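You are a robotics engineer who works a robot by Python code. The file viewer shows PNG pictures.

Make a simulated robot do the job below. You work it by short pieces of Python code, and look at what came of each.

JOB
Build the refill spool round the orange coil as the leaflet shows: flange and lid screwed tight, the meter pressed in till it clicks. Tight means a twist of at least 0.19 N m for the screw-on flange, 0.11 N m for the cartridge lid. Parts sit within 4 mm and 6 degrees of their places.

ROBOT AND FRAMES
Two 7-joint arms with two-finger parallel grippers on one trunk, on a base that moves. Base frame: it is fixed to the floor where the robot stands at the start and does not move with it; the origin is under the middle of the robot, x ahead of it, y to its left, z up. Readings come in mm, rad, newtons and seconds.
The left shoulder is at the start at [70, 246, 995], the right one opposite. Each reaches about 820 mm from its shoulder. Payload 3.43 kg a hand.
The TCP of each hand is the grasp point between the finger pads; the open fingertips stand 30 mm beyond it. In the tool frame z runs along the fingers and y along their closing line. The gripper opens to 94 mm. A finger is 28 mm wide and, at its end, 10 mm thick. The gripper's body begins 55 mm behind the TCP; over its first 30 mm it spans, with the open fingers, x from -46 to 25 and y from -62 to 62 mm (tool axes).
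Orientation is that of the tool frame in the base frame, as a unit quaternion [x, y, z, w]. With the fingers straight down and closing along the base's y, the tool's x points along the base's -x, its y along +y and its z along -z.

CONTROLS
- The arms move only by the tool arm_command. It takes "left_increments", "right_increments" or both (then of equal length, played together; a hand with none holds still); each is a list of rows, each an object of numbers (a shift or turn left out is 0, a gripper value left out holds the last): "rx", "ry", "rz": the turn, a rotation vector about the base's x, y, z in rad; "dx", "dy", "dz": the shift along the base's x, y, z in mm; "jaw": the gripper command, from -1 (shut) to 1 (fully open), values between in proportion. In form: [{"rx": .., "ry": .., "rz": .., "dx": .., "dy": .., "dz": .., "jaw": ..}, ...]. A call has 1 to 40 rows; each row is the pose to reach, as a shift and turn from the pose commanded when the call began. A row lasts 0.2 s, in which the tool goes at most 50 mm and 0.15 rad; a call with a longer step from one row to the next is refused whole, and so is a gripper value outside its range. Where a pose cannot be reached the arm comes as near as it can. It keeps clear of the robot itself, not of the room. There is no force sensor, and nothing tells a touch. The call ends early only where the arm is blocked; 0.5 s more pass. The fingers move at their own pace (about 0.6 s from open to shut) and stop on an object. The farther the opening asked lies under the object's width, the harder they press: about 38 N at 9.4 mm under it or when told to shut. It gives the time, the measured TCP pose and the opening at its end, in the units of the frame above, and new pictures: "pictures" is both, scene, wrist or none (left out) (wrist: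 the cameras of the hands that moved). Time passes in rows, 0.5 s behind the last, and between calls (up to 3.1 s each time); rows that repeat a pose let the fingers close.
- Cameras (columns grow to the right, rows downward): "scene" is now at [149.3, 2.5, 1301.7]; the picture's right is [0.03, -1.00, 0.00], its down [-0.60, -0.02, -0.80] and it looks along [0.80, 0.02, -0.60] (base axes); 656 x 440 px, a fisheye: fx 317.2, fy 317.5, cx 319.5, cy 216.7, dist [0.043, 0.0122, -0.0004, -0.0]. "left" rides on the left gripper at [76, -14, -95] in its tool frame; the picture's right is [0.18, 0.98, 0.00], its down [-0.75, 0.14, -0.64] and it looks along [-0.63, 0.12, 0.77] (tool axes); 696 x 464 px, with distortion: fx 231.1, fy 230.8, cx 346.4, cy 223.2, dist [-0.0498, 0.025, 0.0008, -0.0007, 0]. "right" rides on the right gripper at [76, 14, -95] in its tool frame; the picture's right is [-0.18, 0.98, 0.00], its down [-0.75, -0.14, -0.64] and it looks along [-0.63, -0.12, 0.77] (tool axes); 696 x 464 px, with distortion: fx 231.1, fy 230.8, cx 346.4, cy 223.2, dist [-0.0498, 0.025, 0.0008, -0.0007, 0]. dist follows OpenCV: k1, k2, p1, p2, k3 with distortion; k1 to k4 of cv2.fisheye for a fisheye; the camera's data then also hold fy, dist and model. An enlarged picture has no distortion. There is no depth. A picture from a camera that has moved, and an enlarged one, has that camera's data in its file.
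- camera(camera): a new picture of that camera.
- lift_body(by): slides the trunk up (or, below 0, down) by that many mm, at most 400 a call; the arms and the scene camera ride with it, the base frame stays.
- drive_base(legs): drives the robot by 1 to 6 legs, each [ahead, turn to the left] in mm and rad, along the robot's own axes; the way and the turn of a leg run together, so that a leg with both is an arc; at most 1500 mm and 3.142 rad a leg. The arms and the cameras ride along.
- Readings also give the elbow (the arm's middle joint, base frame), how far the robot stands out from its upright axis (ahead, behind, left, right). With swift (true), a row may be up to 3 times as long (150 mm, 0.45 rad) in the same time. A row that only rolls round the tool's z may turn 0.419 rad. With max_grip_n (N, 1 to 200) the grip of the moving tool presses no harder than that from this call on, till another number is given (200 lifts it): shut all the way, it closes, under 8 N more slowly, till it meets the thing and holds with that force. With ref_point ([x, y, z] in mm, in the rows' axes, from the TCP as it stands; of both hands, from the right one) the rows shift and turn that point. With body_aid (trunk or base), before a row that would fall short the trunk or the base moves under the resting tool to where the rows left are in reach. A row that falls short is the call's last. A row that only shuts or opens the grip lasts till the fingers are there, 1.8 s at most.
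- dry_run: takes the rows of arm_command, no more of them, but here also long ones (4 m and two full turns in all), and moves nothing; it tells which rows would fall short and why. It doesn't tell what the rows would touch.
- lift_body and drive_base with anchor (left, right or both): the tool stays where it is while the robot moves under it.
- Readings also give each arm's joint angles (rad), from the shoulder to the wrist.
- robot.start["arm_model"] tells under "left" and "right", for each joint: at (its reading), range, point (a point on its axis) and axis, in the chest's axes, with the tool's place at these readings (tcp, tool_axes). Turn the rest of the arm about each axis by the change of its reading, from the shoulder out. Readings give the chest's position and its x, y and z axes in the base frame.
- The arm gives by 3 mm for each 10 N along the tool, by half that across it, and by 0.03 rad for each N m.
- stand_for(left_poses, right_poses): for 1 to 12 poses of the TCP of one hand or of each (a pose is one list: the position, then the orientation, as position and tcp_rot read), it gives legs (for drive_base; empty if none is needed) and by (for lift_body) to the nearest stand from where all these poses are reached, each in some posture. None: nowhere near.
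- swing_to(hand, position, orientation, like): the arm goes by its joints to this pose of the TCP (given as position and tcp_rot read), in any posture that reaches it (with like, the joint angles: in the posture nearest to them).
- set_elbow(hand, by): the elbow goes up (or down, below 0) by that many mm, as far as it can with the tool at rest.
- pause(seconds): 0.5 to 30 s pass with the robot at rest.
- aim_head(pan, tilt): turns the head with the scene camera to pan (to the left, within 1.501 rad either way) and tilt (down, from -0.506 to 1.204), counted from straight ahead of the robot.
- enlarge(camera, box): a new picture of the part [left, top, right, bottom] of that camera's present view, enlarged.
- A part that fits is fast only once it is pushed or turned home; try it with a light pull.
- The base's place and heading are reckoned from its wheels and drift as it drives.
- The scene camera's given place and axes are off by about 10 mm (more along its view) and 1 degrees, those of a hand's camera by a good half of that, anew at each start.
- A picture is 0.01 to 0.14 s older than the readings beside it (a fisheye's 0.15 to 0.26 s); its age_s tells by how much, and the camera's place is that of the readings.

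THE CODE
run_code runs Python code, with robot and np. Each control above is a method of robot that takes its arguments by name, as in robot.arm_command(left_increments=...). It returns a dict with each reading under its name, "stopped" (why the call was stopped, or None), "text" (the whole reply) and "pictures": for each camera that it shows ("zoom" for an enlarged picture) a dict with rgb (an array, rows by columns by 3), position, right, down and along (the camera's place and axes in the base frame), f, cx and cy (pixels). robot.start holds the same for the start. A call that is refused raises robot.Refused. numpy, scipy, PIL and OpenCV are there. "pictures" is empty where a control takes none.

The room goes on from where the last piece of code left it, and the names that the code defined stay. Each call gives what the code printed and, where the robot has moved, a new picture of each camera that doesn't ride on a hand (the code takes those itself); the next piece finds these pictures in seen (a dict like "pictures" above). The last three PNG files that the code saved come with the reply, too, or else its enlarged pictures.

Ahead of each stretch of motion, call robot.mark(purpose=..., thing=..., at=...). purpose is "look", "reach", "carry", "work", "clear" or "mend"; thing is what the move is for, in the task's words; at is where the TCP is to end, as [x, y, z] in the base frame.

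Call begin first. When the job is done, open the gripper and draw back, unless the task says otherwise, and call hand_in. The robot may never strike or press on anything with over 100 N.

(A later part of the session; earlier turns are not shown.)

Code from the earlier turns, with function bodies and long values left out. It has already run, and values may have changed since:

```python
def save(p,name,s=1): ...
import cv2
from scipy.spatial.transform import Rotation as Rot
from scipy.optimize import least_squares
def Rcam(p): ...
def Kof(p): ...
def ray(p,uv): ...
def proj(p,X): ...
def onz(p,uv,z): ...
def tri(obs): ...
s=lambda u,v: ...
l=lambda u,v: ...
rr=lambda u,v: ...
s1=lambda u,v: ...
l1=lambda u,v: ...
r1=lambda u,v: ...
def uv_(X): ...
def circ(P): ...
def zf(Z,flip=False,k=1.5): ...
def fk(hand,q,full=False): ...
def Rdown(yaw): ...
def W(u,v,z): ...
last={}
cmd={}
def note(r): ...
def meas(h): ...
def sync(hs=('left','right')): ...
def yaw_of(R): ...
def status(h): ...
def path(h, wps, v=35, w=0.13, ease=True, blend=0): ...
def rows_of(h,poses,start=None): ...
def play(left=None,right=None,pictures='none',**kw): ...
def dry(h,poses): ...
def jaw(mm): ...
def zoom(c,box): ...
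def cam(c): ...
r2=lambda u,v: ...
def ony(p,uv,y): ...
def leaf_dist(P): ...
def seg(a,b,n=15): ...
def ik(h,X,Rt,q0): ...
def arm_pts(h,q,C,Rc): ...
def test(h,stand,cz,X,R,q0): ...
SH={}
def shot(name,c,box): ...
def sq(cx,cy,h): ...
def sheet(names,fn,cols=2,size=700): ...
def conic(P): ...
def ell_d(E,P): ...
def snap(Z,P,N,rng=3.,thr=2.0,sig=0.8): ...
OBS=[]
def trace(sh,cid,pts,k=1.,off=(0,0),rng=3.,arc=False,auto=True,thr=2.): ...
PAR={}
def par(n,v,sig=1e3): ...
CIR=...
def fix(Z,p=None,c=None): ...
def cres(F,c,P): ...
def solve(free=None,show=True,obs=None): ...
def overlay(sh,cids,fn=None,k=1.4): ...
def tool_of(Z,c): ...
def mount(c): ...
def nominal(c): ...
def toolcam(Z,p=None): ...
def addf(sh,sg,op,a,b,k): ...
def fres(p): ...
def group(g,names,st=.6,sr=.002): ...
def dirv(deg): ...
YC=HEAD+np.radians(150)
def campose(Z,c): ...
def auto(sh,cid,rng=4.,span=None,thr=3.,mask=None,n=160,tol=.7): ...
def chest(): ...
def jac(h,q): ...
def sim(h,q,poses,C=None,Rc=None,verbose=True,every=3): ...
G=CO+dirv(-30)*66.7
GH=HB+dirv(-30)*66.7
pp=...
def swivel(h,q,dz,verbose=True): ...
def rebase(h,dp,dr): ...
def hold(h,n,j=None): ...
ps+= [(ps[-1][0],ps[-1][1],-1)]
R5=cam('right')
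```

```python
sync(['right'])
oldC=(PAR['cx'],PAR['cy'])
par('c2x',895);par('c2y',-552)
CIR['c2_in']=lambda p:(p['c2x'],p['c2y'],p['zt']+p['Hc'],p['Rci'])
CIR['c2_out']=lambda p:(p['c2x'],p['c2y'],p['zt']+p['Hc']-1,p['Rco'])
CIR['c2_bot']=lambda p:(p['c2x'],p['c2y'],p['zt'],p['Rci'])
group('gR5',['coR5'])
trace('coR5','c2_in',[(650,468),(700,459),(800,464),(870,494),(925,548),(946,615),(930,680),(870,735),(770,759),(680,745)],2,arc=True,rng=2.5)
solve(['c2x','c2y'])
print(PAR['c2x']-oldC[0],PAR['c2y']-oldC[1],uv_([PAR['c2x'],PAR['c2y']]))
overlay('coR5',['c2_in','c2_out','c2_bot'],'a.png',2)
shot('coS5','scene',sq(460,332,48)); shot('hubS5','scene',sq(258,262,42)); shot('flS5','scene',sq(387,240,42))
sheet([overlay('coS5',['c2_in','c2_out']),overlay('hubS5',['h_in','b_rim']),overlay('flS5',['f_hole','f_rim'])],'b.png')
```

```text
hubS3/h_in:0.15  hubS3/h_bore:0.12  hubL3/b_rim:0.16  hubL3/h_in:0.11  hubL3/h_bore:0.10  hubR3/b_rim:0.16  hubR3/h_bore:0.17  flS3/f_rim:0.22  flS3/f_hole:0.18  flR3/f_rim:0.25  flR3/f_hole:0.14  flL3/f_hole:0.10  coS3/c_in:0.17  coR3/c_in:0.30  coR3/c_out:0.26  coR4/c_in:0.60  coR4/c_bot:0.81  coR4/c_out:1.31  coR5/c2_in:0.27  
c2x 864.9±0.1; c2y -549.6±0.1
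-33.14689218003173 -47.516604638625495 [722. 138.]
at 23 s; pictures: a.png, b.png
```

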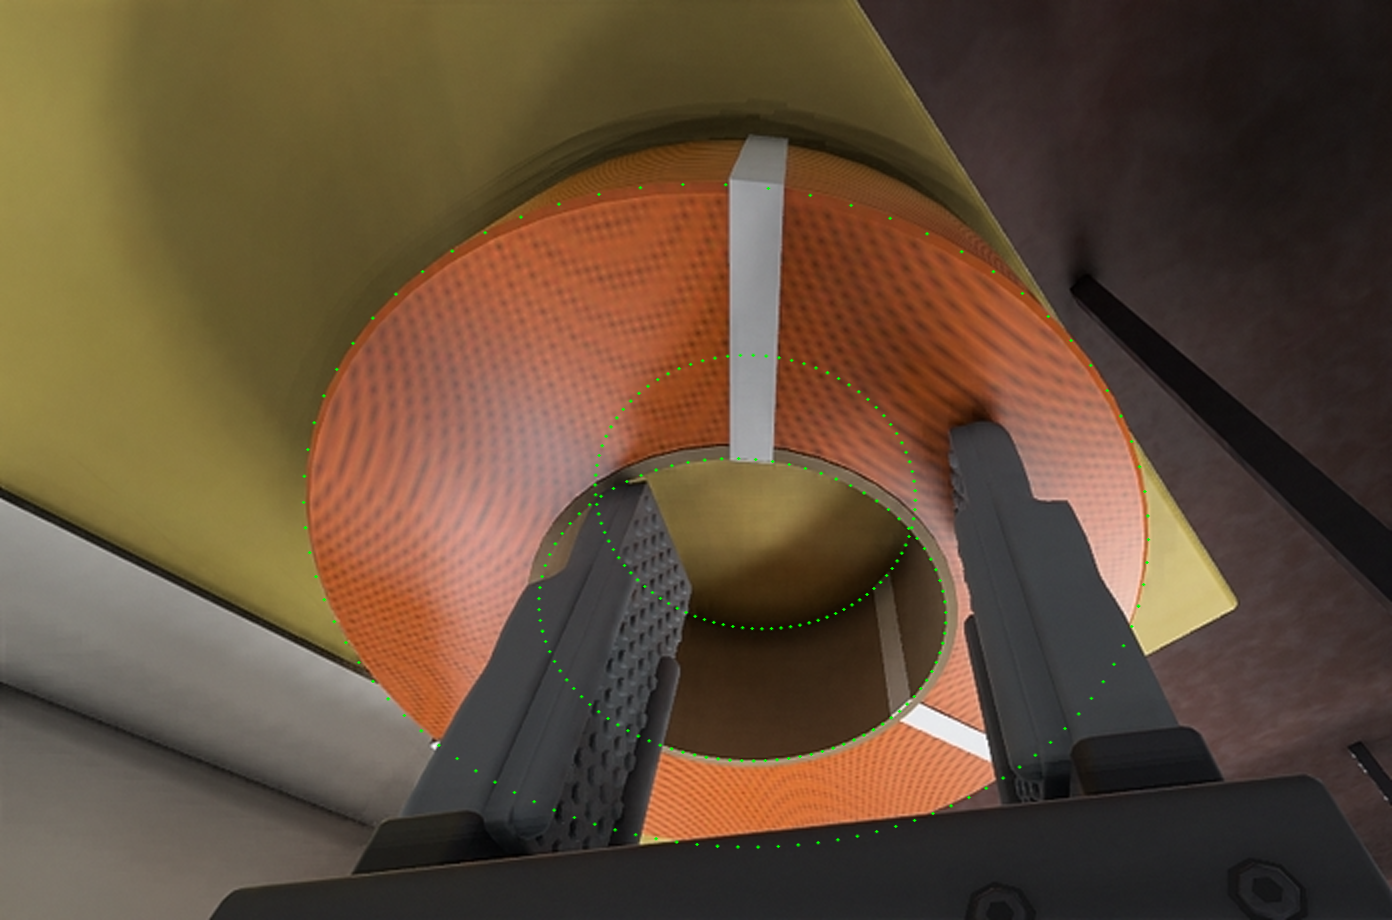

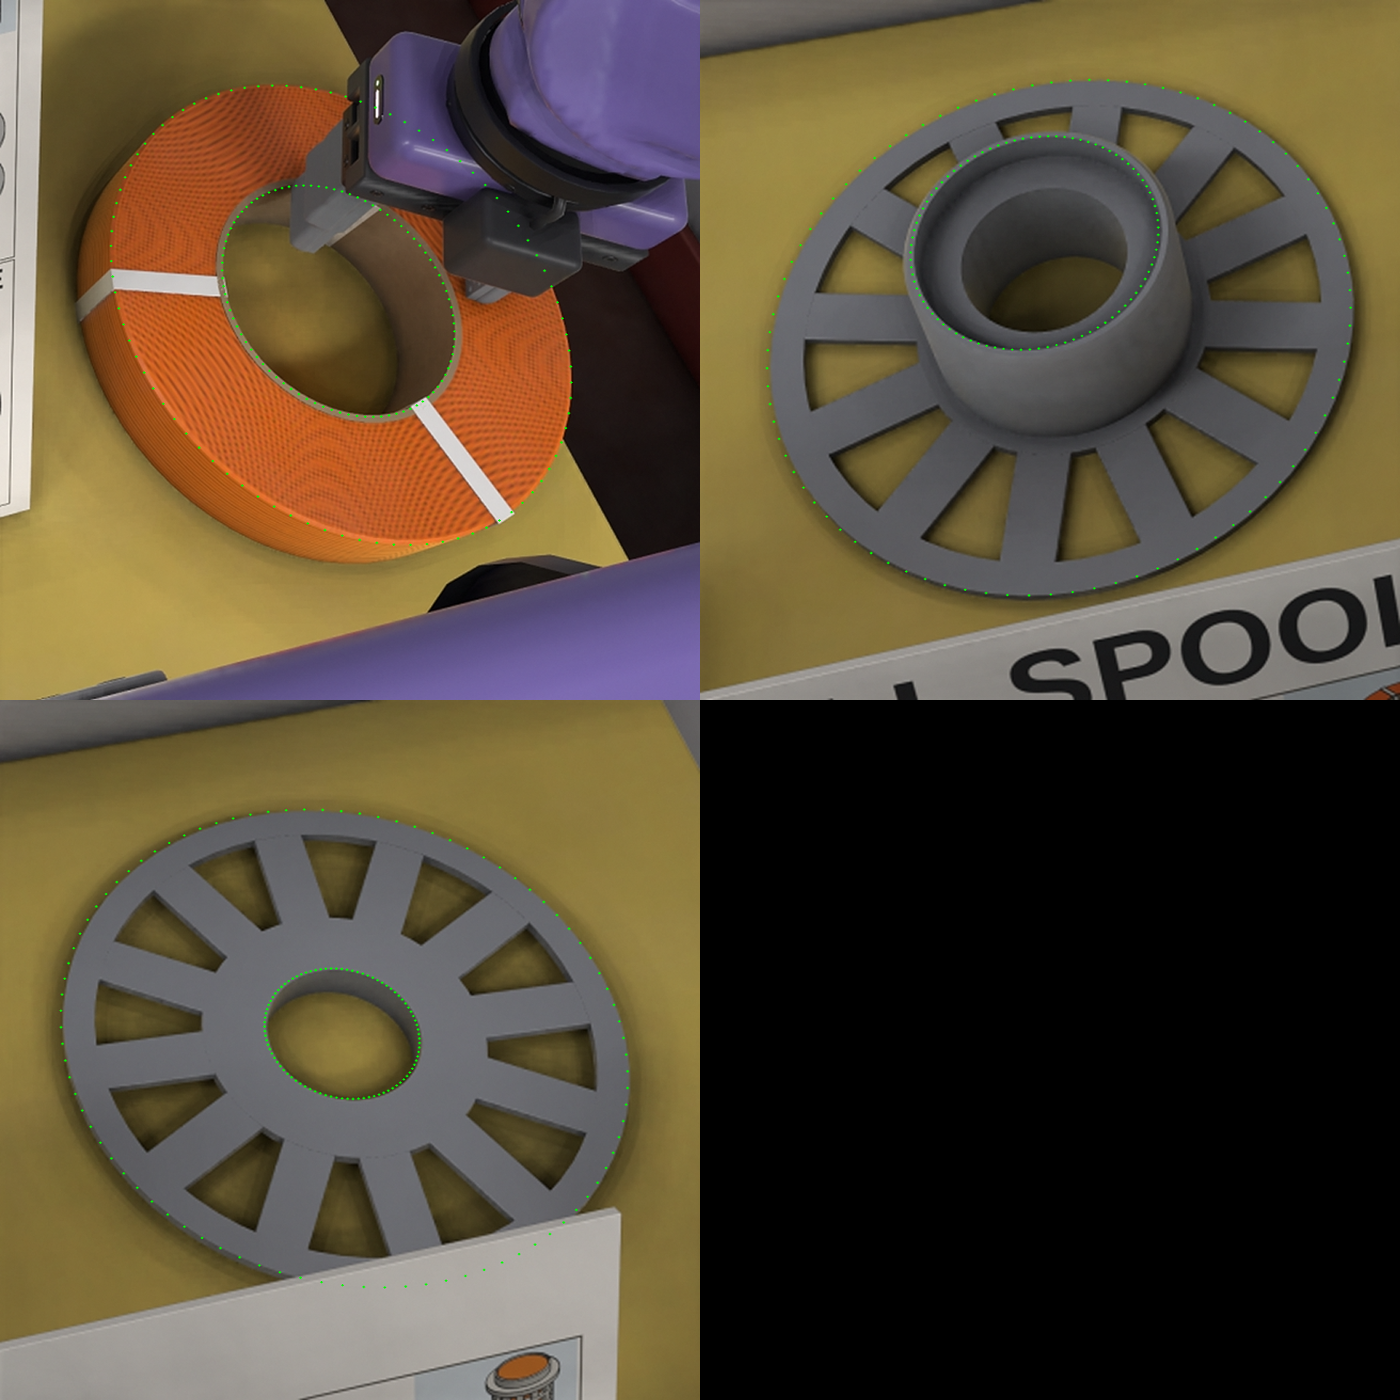

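```python
CO=np.array([PAR['c2x'],PAR['c2y'],0]); G=CO+dirv(-30)*66.7
p,R=cmd['right']
ps=path('right',[(p+[0,0,22],Rdown(YC),jaw(68)),(G+[0,0,884],None,jaw(68))],v=18,blend=.5)
cm=cmd['right']; cmd['right']=ps[-1][:2]; ps+=path('right',[(G+[0,0,846],None,jaw(66))],v=11); cmd['right']=cm
robot.mark(purpose='mend',thing='orange coil',at=[float(x) for x in G+[0,0,846]])
r=play(right=ps)
R6=cam('right'); campose(R6,'right')
shot('coR6','right',[60,30,460,330]); overlay('coR6',['c2_in','c2_out','c2_bot'],'b.png',2)
```

```text
right pos [ 862.7 -615.2  845.7] uv [779. 106.] err [ 1.6  1.  -0.3] rot err [ 0.01  -0.     0.005] yaw 3.09 open 65.8 q [1.635, 2.149, 0.75, 2.257, -1.805, -1.203, -2.004] elbow [643.5, -789.9, 1222.7] chest z 1253.5
right by camera: err [0.8 0.6 0. ] [0.01  0.001 0.004]
at 26 s; pictures: scene, b.png
```

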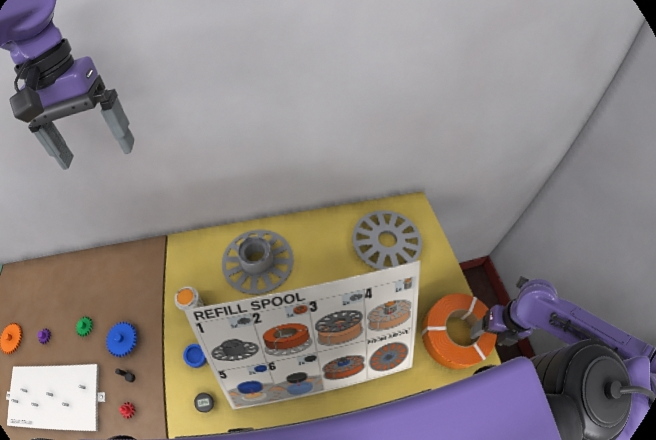

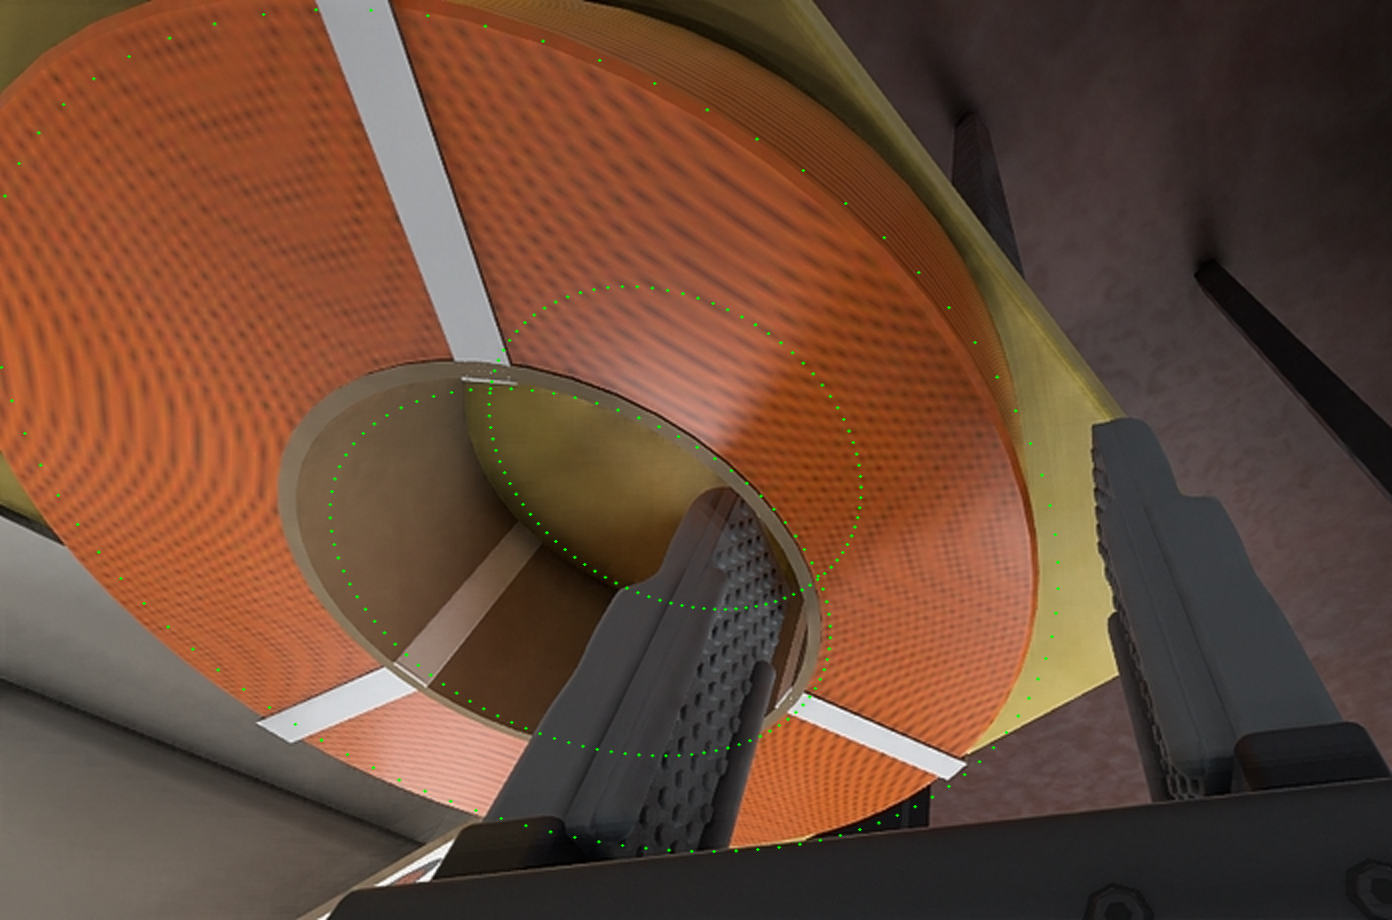

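```python
par('c3x',865);par('c3y',-545)
CIR['c3_in']=lambda p:(p['c3x'],p['c3y'],p['zt']+p['Hc'],p['Rci'])
CIR['c3_out']=lambda p:(p['c3x'],p['c3y'],p['zt']+p['Hc']-1,p['Rco'])
CIR['c3_bot']=lambda p:(p['c3x'],p['c3y'],p['zt'],p['Rci'])
group('gR6',['coR6'])
trace('coR6','c3_in',[(520,727),(430,685),(345,610),(297,500),(320,425),(400,381),(520,385),(620,417),(720,480),(790,570),(806,640)],2,arc=True,rng=2.5)
trace('coR6','c3_bot',[(464,400),(472,445),(495,495),(545,548),(610,587)],2,auto=False)
solve(['c3x','c3y'],obs=OBS[-2:])
overlay('coR6',['c3_in','c3_out','c3_bot'],'a.png',2)
shot('coS6','scene',sq(460,332,48)); overlay('coS6',['c3_in','c3_out'],'b.png')
```

```text
coR6/c3_in:0.66  coR6/c3_bot:1.08  
c3x 867.6±0.1; c3y -545.1±0.1
at 26 s; pictures: a.png, b.png
```

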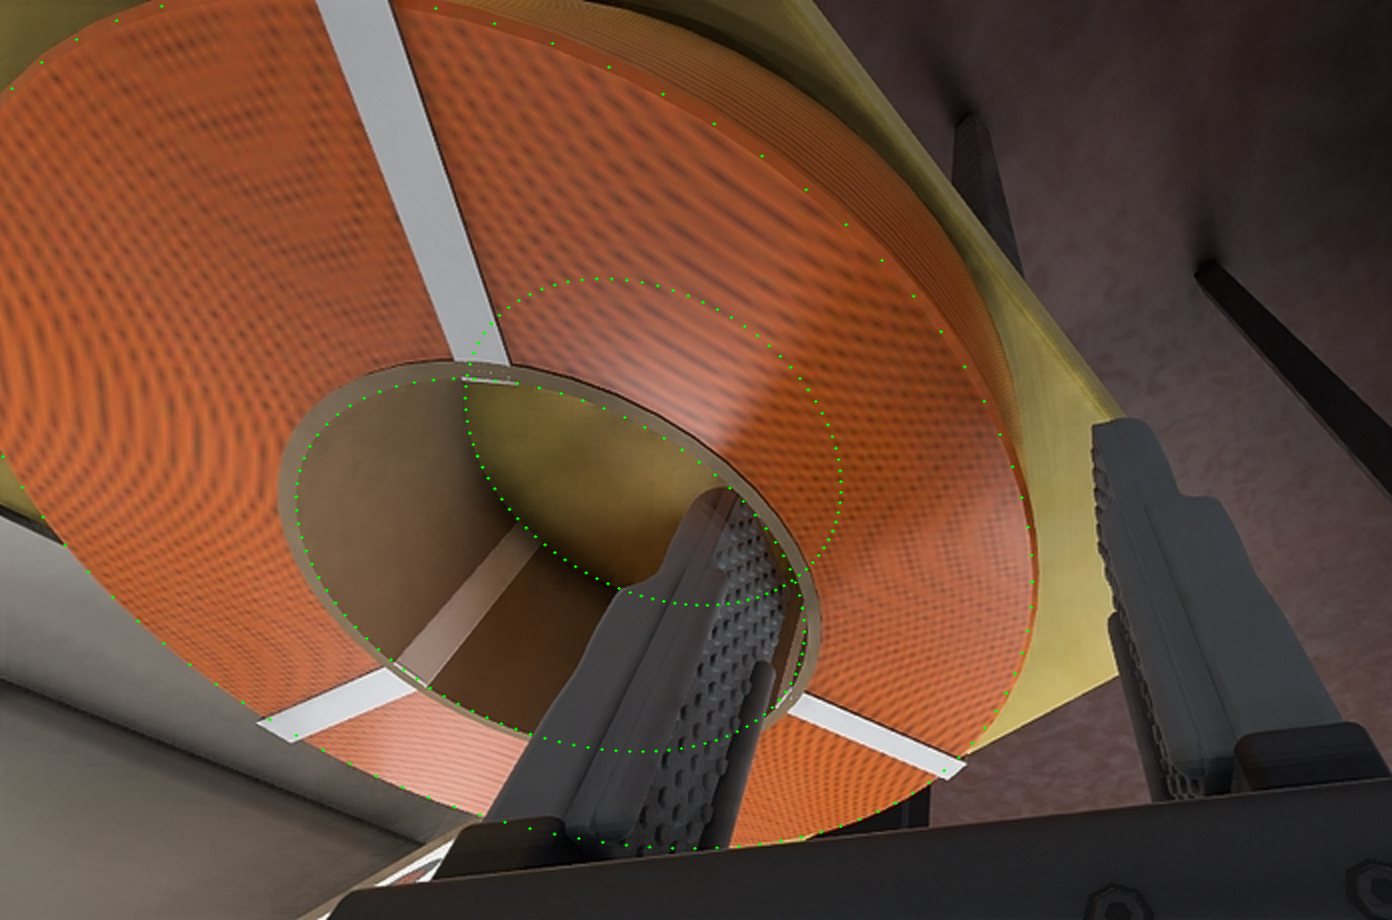

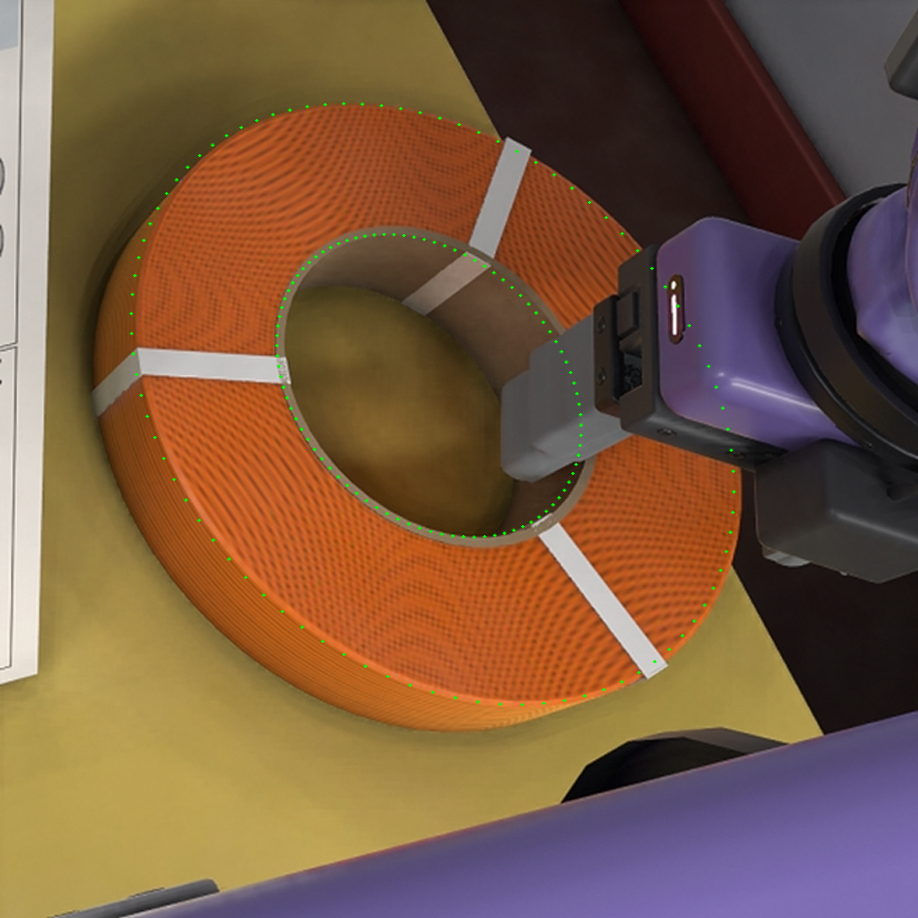

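```python
rebase('right',[1.2,.8,-.1],[.010,0.0005,.0045])
CO=np.array([PAR['c3x'],PAR['c3y'],0]); G=CO+dirv(-30)*66.7
ps=[(G+[0,0,845.5],Rdown(YC),jaw(54)),(G+[0,0,845.5],Rdown(YC),-1),(G+[0,0,845.5],Rdown(YC),-1)]
robot.mark(purpose='reach',thing='orange coil',at=[float(x) for x in G+[0,0,845.5]])
r=play(right=ps)
if not r['stopped'] and 40<last['right_opening']<50:
    tgt=G+dirv(100)*12+[0,0,892]
    robot.mark(purpose='carry',thing='orange coil',at=[float(x) for x in GH+[0,0,868]])
    r=play(right=path('right',[(G+[0,0,862],None),(tgt,None)],v=11))
R7=cam('right'); campose(R7,'right')
shot('coR7','right',[60,30,460,330]); save(SH['coR7'],'a.png',2)
shot('coS7','scene',sq(460,328,52)); save(SH['coS7'],'b.png',1.4)
```

```text
right pos [ 864.  -612.1  845.1] uv [777. 109.] err [ 0.2 -0.4 -0.4] rot err [-0.002  0.    -0.003] yaw 3.082 open 47.1 q [1.641, 2.126, 0.742, 2.258, -1.82, -1.213, -1.958] elbow [651.2, -793.0, 1221.8] chest z 1253.2
right pos [ 872.8 -605.2  892.7] uv [775. 120.] err [-0.6 -0.7  0.7] rot err [-0.002  0.006 -0.003] yaw 3.082 open 47.1 q [1.604, 2.175, 0.916, 2.349, -1.667, -1.368, -1.937] elbow [635.5, -792.5, 1229.2] chest z 1252.7
right by camera: err [ 0.6 -1.6 -1. ] [-0.003  0.004 -0.002]
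at 30 s; pictures: scene, a.png, b.png
```

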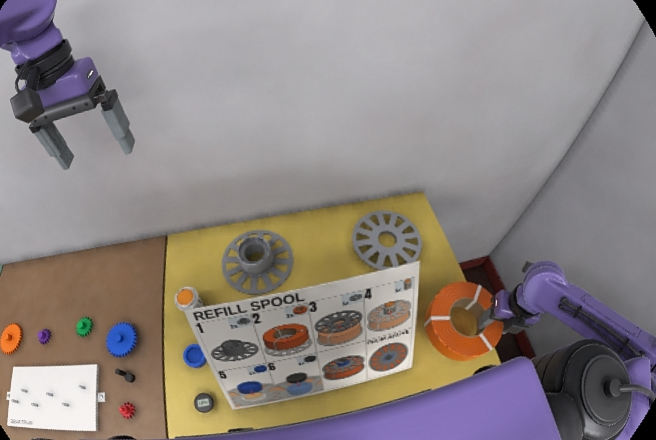

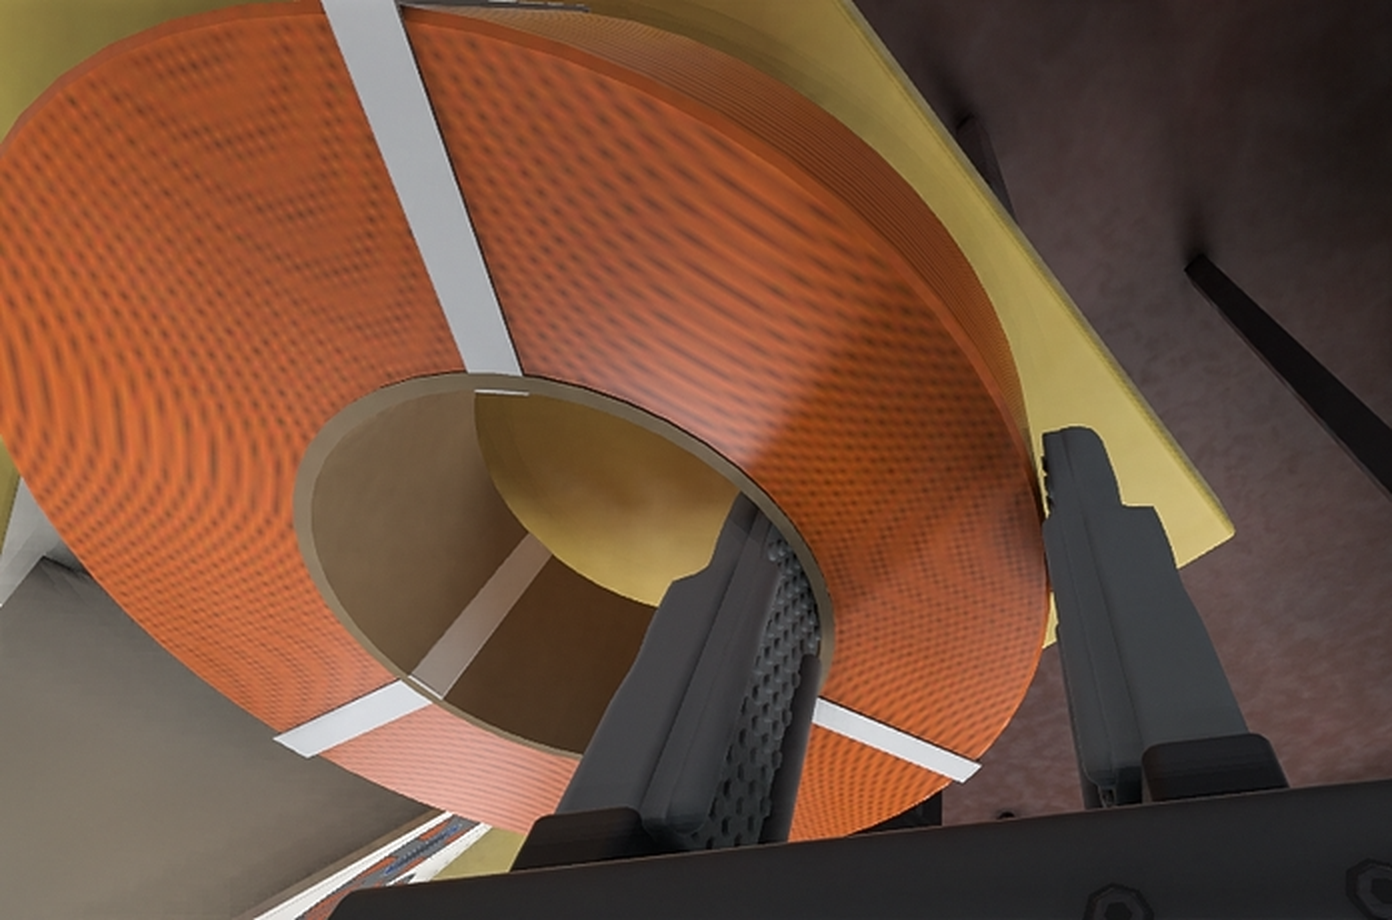

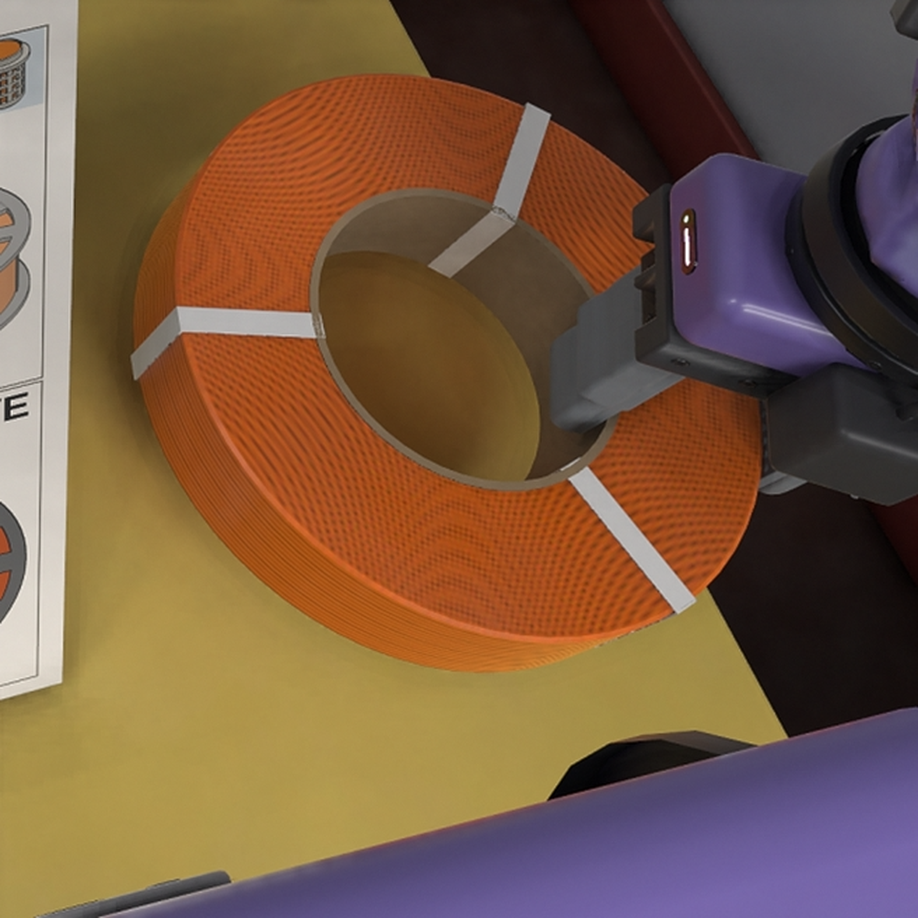

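```python
def basis(n):
    n=np.array(n,float);n/=np.linalg.norm(n); a=np.array([1.,0,0])-n*n[0]; a/=np.linalg.norm(a); return a,np.cross(n,a),n
def cpts(c,n,R,ang):
    a,b,n=basis(n); return np.array(c)+R*(np.cos(ang)[:,None]*a+np.sin(ang)[:,None]*b)
def cres3(F,c,n,R,P):
    a,b,n=basis(n); o=np.array(F['position']); d=np.atleast_2d(ray(F,P)); X=o+d*(((c-o)@n)/(d@n))[:,None]-c
    ang=np.arctan2(X@b,X@a); A=np.atleast_2d(proj(F,cpts(c,n,R,ang))); t=np.atleast_2d(proj(F,cpts(c,n,R,ang+1e-3)))-A; t/=np.linalg.norm(t,axis=1)[:,None]
    return (P-A)[:,0]*t[:,1]-(P-A)[:,1]*t[:,0]
def edge(sh,pts,k=1.,**kw):
    trace(sh,'_',pts,k,**kw); return OBS.pop()[2]
def fitpose(items,c0,n0,sig=(50,50,50,.3,.3),quiet=False):
    # items: (camera, offset along the normal, radius, pixels)
    a,b,n0=basis(n0); c0=np.array(c0,float)
    def un(x): n=n0+a*x[3]+b*x[4]; return c0+x[:3],n/np.linalg.norm(n)
    def f(x,rep=False):
        c,n=un(x); out=[]
        for F,h,R,P in items:
            r=cres3(F,c+n*h,n,R,P); out.append(r/np.sqrt(max(1,len(r)/12))/.5)
            if rep: print(len(r),'rms',np.sqrt((r**2).mean()).round(2),end='; ')
        return np.concatenate(out+[x/np.array(sig)])
    o=least_squares(f,np.zeros(5),x_scale=[1,1,1,.01,.01]); c,n=un(o.x)
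    if not quiet: f(o.x,True); print('\ncentre',c.round(2),'normal',n.round(4),'sd',np.sqrt(np.diag(np.linalg.inv(o.jac.T@o.jac))).round(3))
    return c,n
def draw(sh,F,circles,fn=None,k=2,im=None,col=(0,255,0)):
    if im is None: im=cv2.resize(SH[sh]['rgb'],None,fx=k,fy=k,interpolation=cv2.INTER_CUBIC).copy()
    for c,n,R in circles:
        for u,v in (proj(F,cpts(c,n,R,np.linspace(0,2*np.pi,90,endpoint=False)))+.5)*k-.5:
            if abs(u)<5000 and abs(v)<5000: cv2.circle(im,(int(u*16),int(v*16)),18,col,-1,cv2.LINE_AA,4)
    if fn: save(im,fn)
    return im
Ft=toolcam(SH['coR7'])
e1=edge('coR7',[(580,756),(445,700),(360,625),(311,515),(335,438),(410,392),(520,393),(630,425),(730,486),(790,555),(818,625)],2,arc=True,rng=2.5)
e2=edge('coR7',[(475,400),(478,440),(492,485),(525,530),(580,575),(650,605)],2,arc=True,rng=2.5)
cC,nC=fitpose([(Ft,0,PAR['Rci'],e1),(Ft,-PAR['Hc'],PAR['Rci'],e2)],[0,-66.7,14.5],[0,0,-1])
draw('coR7',Ft,[(cC,nC,45.5),(cC-nC*53.3,nC,45.5),(cC-nC,nC,89.9),(cC-nC*52.3,nC,89.9)],'a.png');
```

```text
54 rms 0.16; 80 rms 0.22; 
centre [  0.17 -67.56  13.99] normal [ 0.002  0.003 -1.   ] sd [0.096 0.213 0.226 0.002 0.002]
at 30 s; pictures: a.png
```

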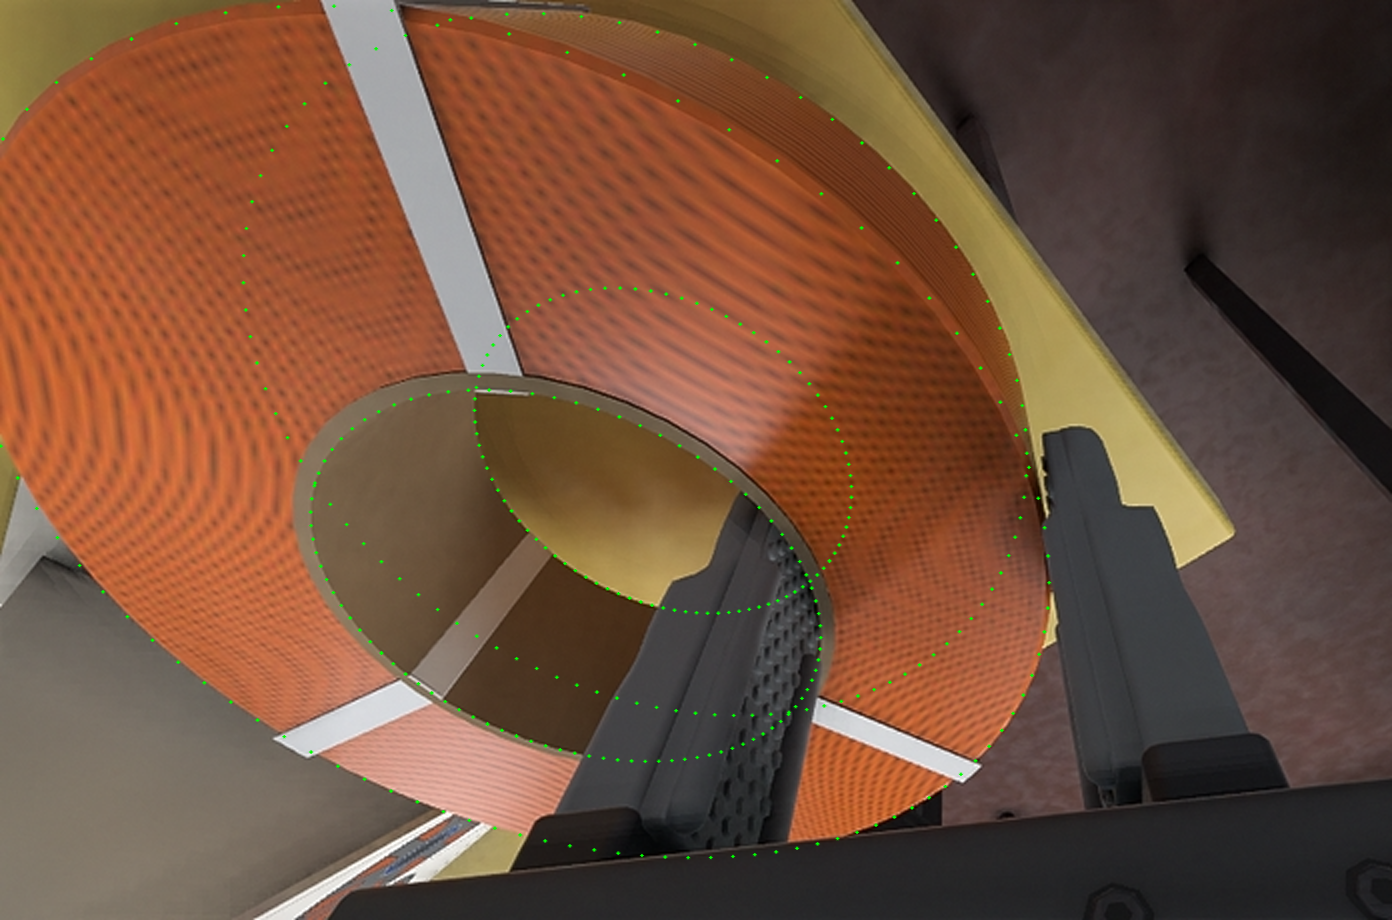

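```python
cC=np.array([0.2,-67.3,14.0]); RC=Rdown(YC); off=RC.apply(cC); off[2]=0
HB=np.array([PAR['bx'],PAR['by'],0])
p1=path('right',[(W(728,320,935)-off,None),(W(680,420,938)-off,None),(W(520,452,938)-off,None)],v=36,blend=1.5)
def armclear(h):
    C,Rc=chest(); P=arm_pts(h,np.array(last[h+'_joint angles']),C,Rc); return leaf_dist(np.r_[seg(P[1],P[3]),seg(P[3],P[5])]).min().round()
robot.mark(purpose='carry',thing='orange coil',at=[float(x) for x in HB-off+[0,0,868]])
r=play(right=p1); print('clear',armclear('right'))
p2=path('right',[(W(330,455,936)-off,None),(HB-off+[0,0,930],None),(HB-off+[0,0,918],None)],v=30,blend=.8)
q=sim('right',last['right_joint angles'],p2)
C,Rc=chest(); P=arm_pts('right',q,C,Rc); cl=leaf_dist(seg(P[3],P[5])).min()
if not r['stopped'] and cl>105:
    r=play(right=p2); print('clear',armclear('right'))
R8=cam('right'); campose(R8,'right'); save(R8,'a.png',1.5)
```

```text
right pos [1050.6 -295.8  939.3] uv [579. 418.] err [-0.  -0.7  1.3] rot err [-0.    -0.002 -0.003] yaw 3.082 open 47.1 q [1.728, 0.822, 1.019, 1.67, -1.127, -1.33, -1.433] elbow [931.3, -578.2, 1272.5] chest z 1253.1
clear 174.0
0 [ 1.72  0.8   1.02  1.66 -1.13 -1.33 -1.42] elbow [771. 192.] 1271.0 clear 172.0 err 0.0
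3 [ 1.7   0.59  1.05  1.61 -1.1  -1.32 -1.27] elbow [722. 226.] 1271.0 clear 170.0 err 0.0
6 [ 1.66  0.34  1.08  1.47 -1.05 -1.33 -1.16] elbow [654. 252.] 1265.0 clear 176.0 err 0.0
9 [ 1.6   0.11  1.11  1.27 -1.01 -1.35 -1.12] elbow [588. 261.] 1249.0 clear 170.0 err 0.0
10 [ 1.59  0.1   1.11  1.25 -1.02 -1.34 -1.12] elbow [585. 261.] 1244.0 clear 165.0 err 0.0
right pos [938.6 -66.5 918.3] uv [324. 421.] err [-0.  -1.2  0.3] rot err [ 0.002  0.004 -0.005] yaw 3.08 open 47.1 q [1.588, 0.101, 1.1, 1.257, -1.019, -1.333, -1.122] elbow [913.9, -374.5, 1245.4] chest z 1253.9
clear 165.0
right by camera: err [ 0.4 -0.8 -1.9] [ 0.003 -0.    -0.005]
at 37 s; pictures: scene, a.png
```

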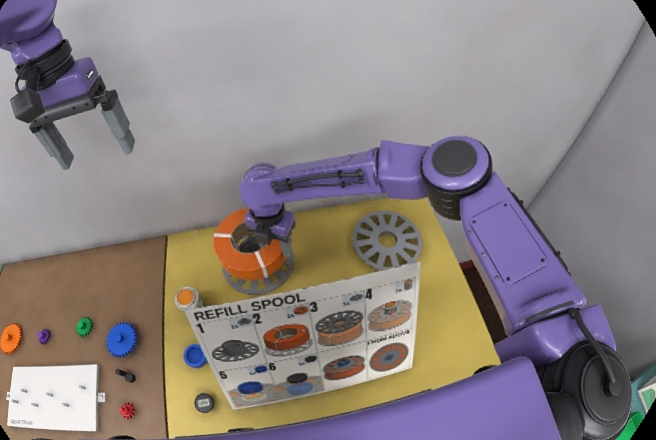

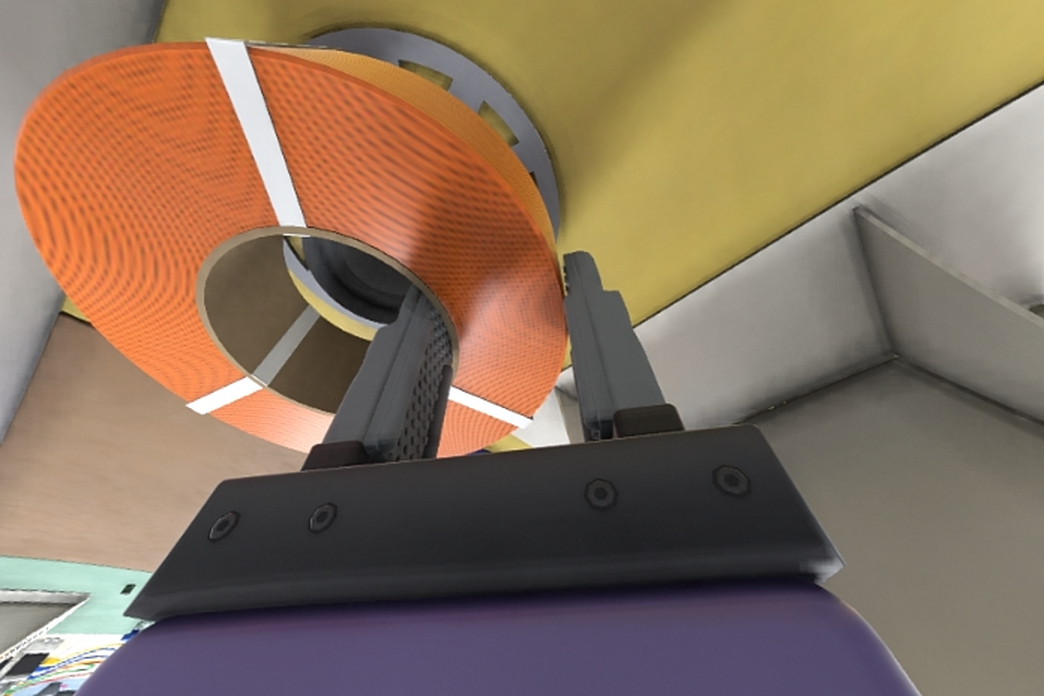

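```python
par('Rho',43,1); CIR['h_out']=lambda p:(p['bx'],p['by'],p['zt']+p['Hh'],p['Rho'])
CIR['b_win']=lambda p:(p['bx'],p['by'],p['zt']+p['tb'],p['Rwin']); par('Rwin',88,3)
shot('hubR8','right',[160,5,400,250]); shot('hubR8b','right',[175,145,295,235]); shot('hubL8','left',sq(272,100,62))
group('gR8',['hubR8','hubR8b']); group('gL8',['hubL8'])
overlay('hubR8',['b_rim','h_in','h_out','h_bore'],'a.png',2); overlay('hubR8b',['b_rim','h_in','h_out','h_bore'],'b.png',2)
im=overlay('hubL8',['b_rim','h_in','h_out'],None,2)
t,Rt=tool_of(R8,'right'); cw=t+Rt@cC; print(cw,HB)
draw('hubL8',fix(SH['hubL8']),[(cw,[0,0,1],45.5),(cw-[0,0,1],[0,0,1],89.9),(cw-[0,0,53.3],[0,0,1],45.5)],'c.png',im=im,col=(0,255,255));
```

```text
[943.299   1.037 902.337] [942.625   1.86    0.   ]
at 37 s; pictures: a.png, b.png, c.png
```

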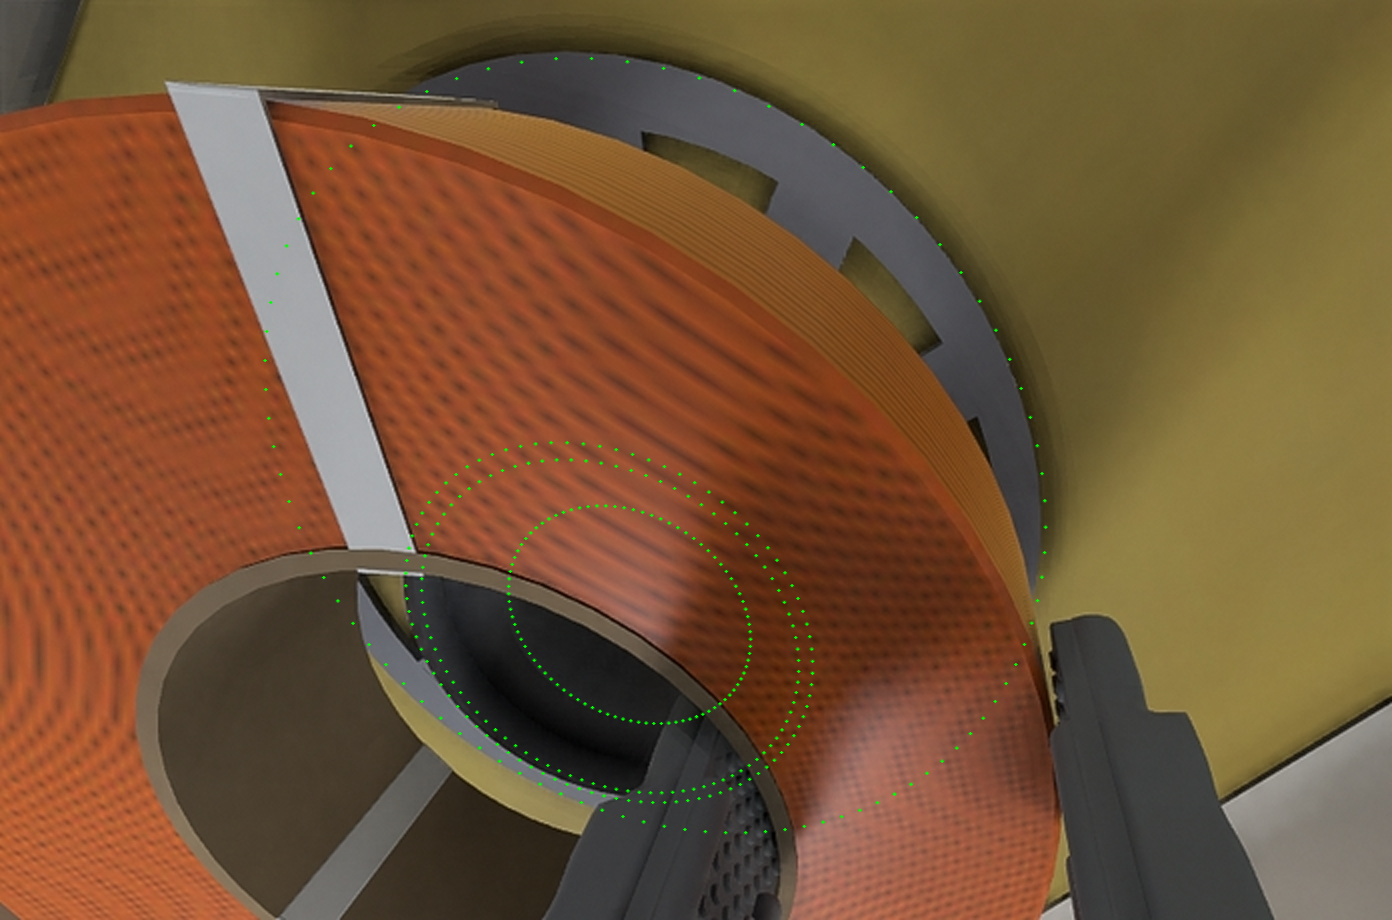

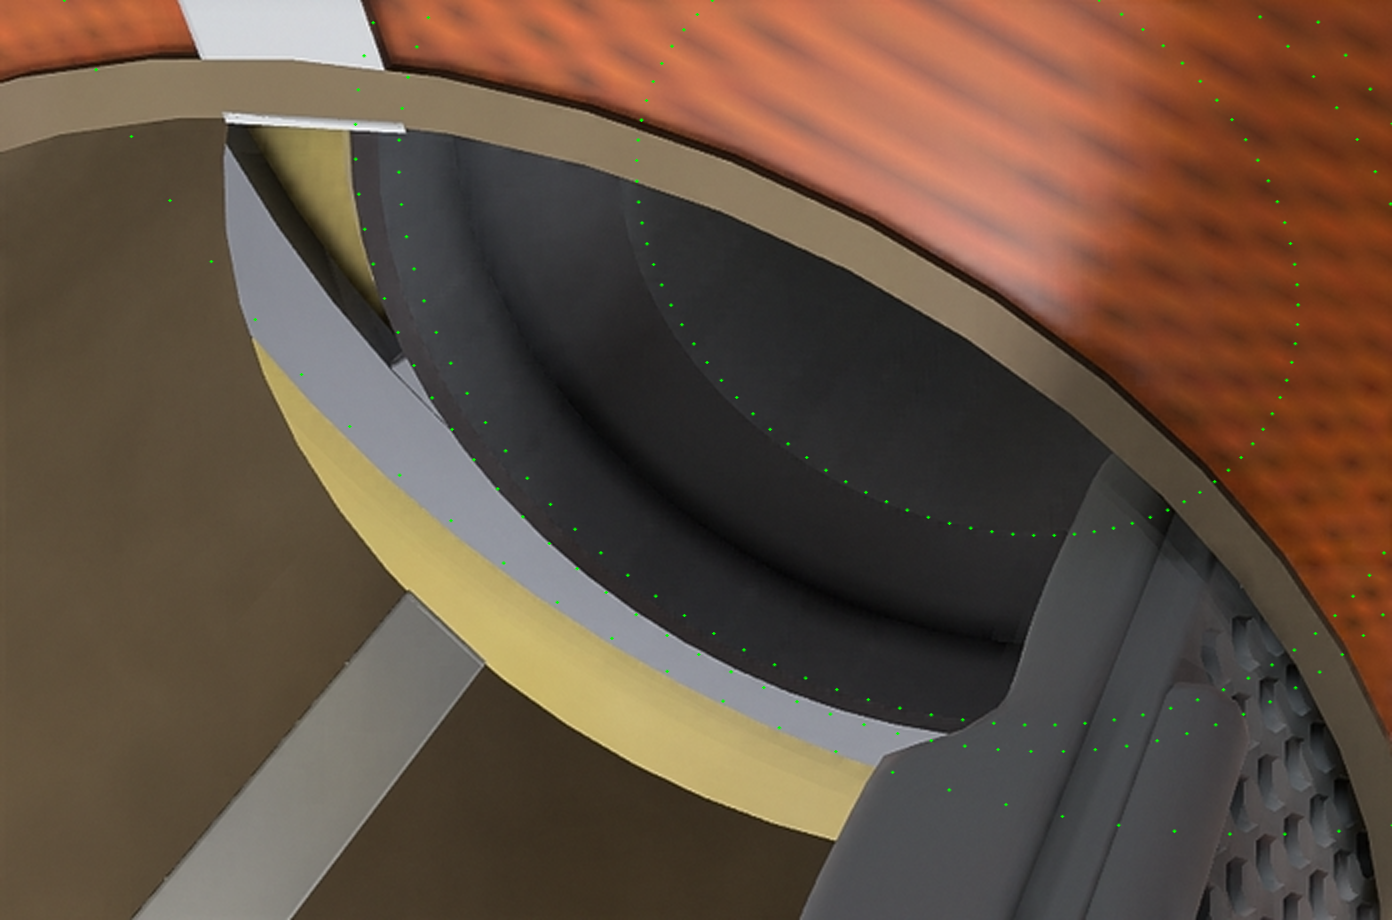

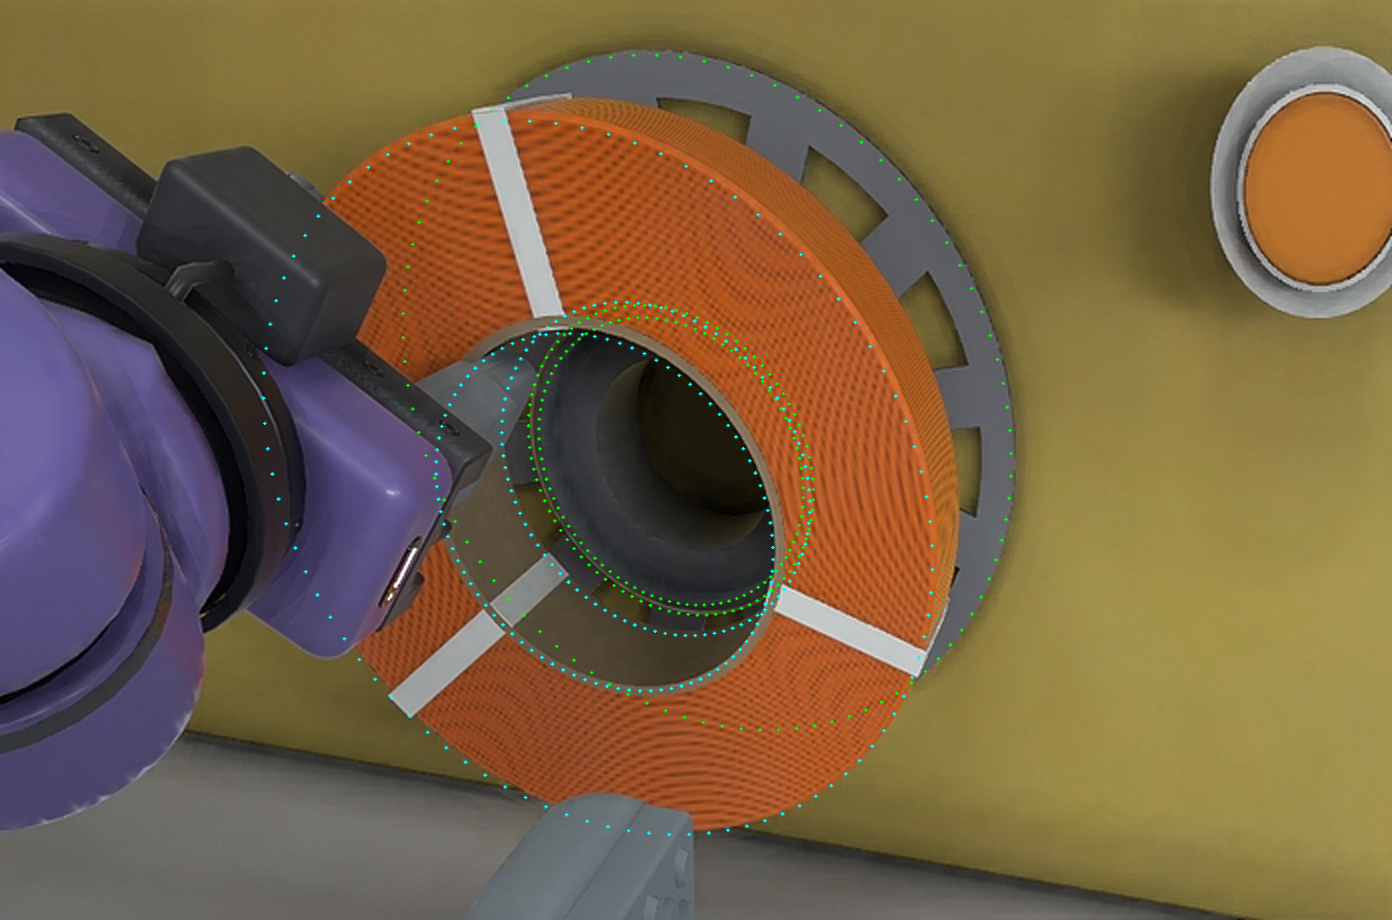

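```python
a1=edge('hubR8',[(425,82),(490,60),(570,52),(680,67),(790,118),(900,202),(985,315),(1030,430),(1042,520),(1034,590)],2,arc=True,rng=2.5)
a2=edge('hubR8b',[(262,345),(350,428),(450,512),(560,590),(680,668),(790,728),(860,760)],2,auto=False)
a3=edge('hubR8b',[(350,150),(355,210),(372,275),(412,365),(480,468),(570,562),(680,638),(800,695),(920,728)],2,arc=True,rng=2.5)
a4=edge('hubR8b',[(622,185),(640,270),(690,360),(770,440),(870,500),(970,528),(1050,533)],2,auto=False)
F1=toolcam(SH['hubR8']);F2=toolcam(SH['hubR8b'])
t,Rt=tool_of(R8,'right'); n0=Rt.T@[0,0,1]; c0=Rt.T@(HB+[0,0,PAR['zt']+PAR['Hh']]-t); print('expected',c0,n0)
for Rho in (42.5,43,43.5):
    ch,nh=fitpose([(F1,-PAR['Hh']+PAR['tb'],PAR['Rb'],a1),(F2,0,Rho,a3)],c0,n0,sig=(20,20,20,.003,.003))
draw('hubR8b',F2,[(ch,nh,43.5),(ch,nh,39.9),(ch-nh*12,nh,27.1),(ch-nh*54,nh,99)],'a.png')
# coil again, in this picture
e2=edge('hubR8b',[(226,160),(228,230),(255,345),(320,480),(405,590),(500,677),(620,755),(730,808),(830,838)],2,arc=True,rng=2.5)
print('coil bottom resid',cres3(F2,cC+[0,0,53.3],[0,0,-1],45.5,e2)[::8].round(1))
# left camera: both in one picture
FL=fix(SH['hubL8'])
b1=edge('hubL8',[(512,97),(580,60),(660,49),(770,78),(880,158),(970,290),(1015,450),(990,590),(935,665)],2,arc=True,rng=2.5)
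b2=edge('hubL8',[(510,628),(570,670),(650,686),(720,667),(765,605),(775,520),(745,440),(690,375),(620,335),(570,328)],2,arc=True,rng=2.)
b3=edge('hubL8',[(420,722),(480,770),(545,803)],2,auto=False)
cb,_=fitpose([(FL,0,PAR['Rb'],b1)],HB+[0,0,781.7],[0,0,1],sig=(20,20,.1,.001,.001))
cc,_=fitpose([(FL,0,PAR['Rci'],b2)],cw,[0,0,1],sig=(20,20,1,.003,.003)); print('left cam: coil-hub',cc-cb)
```

```text
expected [ -0.538 -67.874  80.535] [ 0.    -0.003 -1.   ]
79 rms 0.36; 79 rms 0.29; 
centre [  0.1  -68.52  80.72] normal [-0.006  0.002 -1.   ] sd [0.135 0.133 0.097 0.003 0.003]
79 rms 0.48; 79 rms 0.43; 
centre [ -0.09 -68.35  81.26] normal [-0.009  0.005 -1.   ] sd [0.136 0.133 0.097 0.003 0.003]
79 rms 0.61; 79 rms 0.59; 
centre [ -0.27 -68.17  81.79] normal [-0.011  0.007 -1.   ] sd [0.137 0.132 0.097 0.003 0.003]
coil bottom resid [-1.1 -1.1 -1.  -1.2 -1.8 -1.9 -1.9 -2.  -1.8]
70 rms 0.29; 
centre [941.14   2.22 781.71] normal [ 0. -0.  1.] sd [0.116 0.123 0.1   0.001 0.001]
77 rms 0.13; 
centre [941.8    0.88 902.44] normal [ 0. -0.  1.] sd [0.3   0.132 0.791 0.003 0.003]
left cam: coil-hub [  0.659  -1.341 120.724]
at 37 s; pictures: a.png
```

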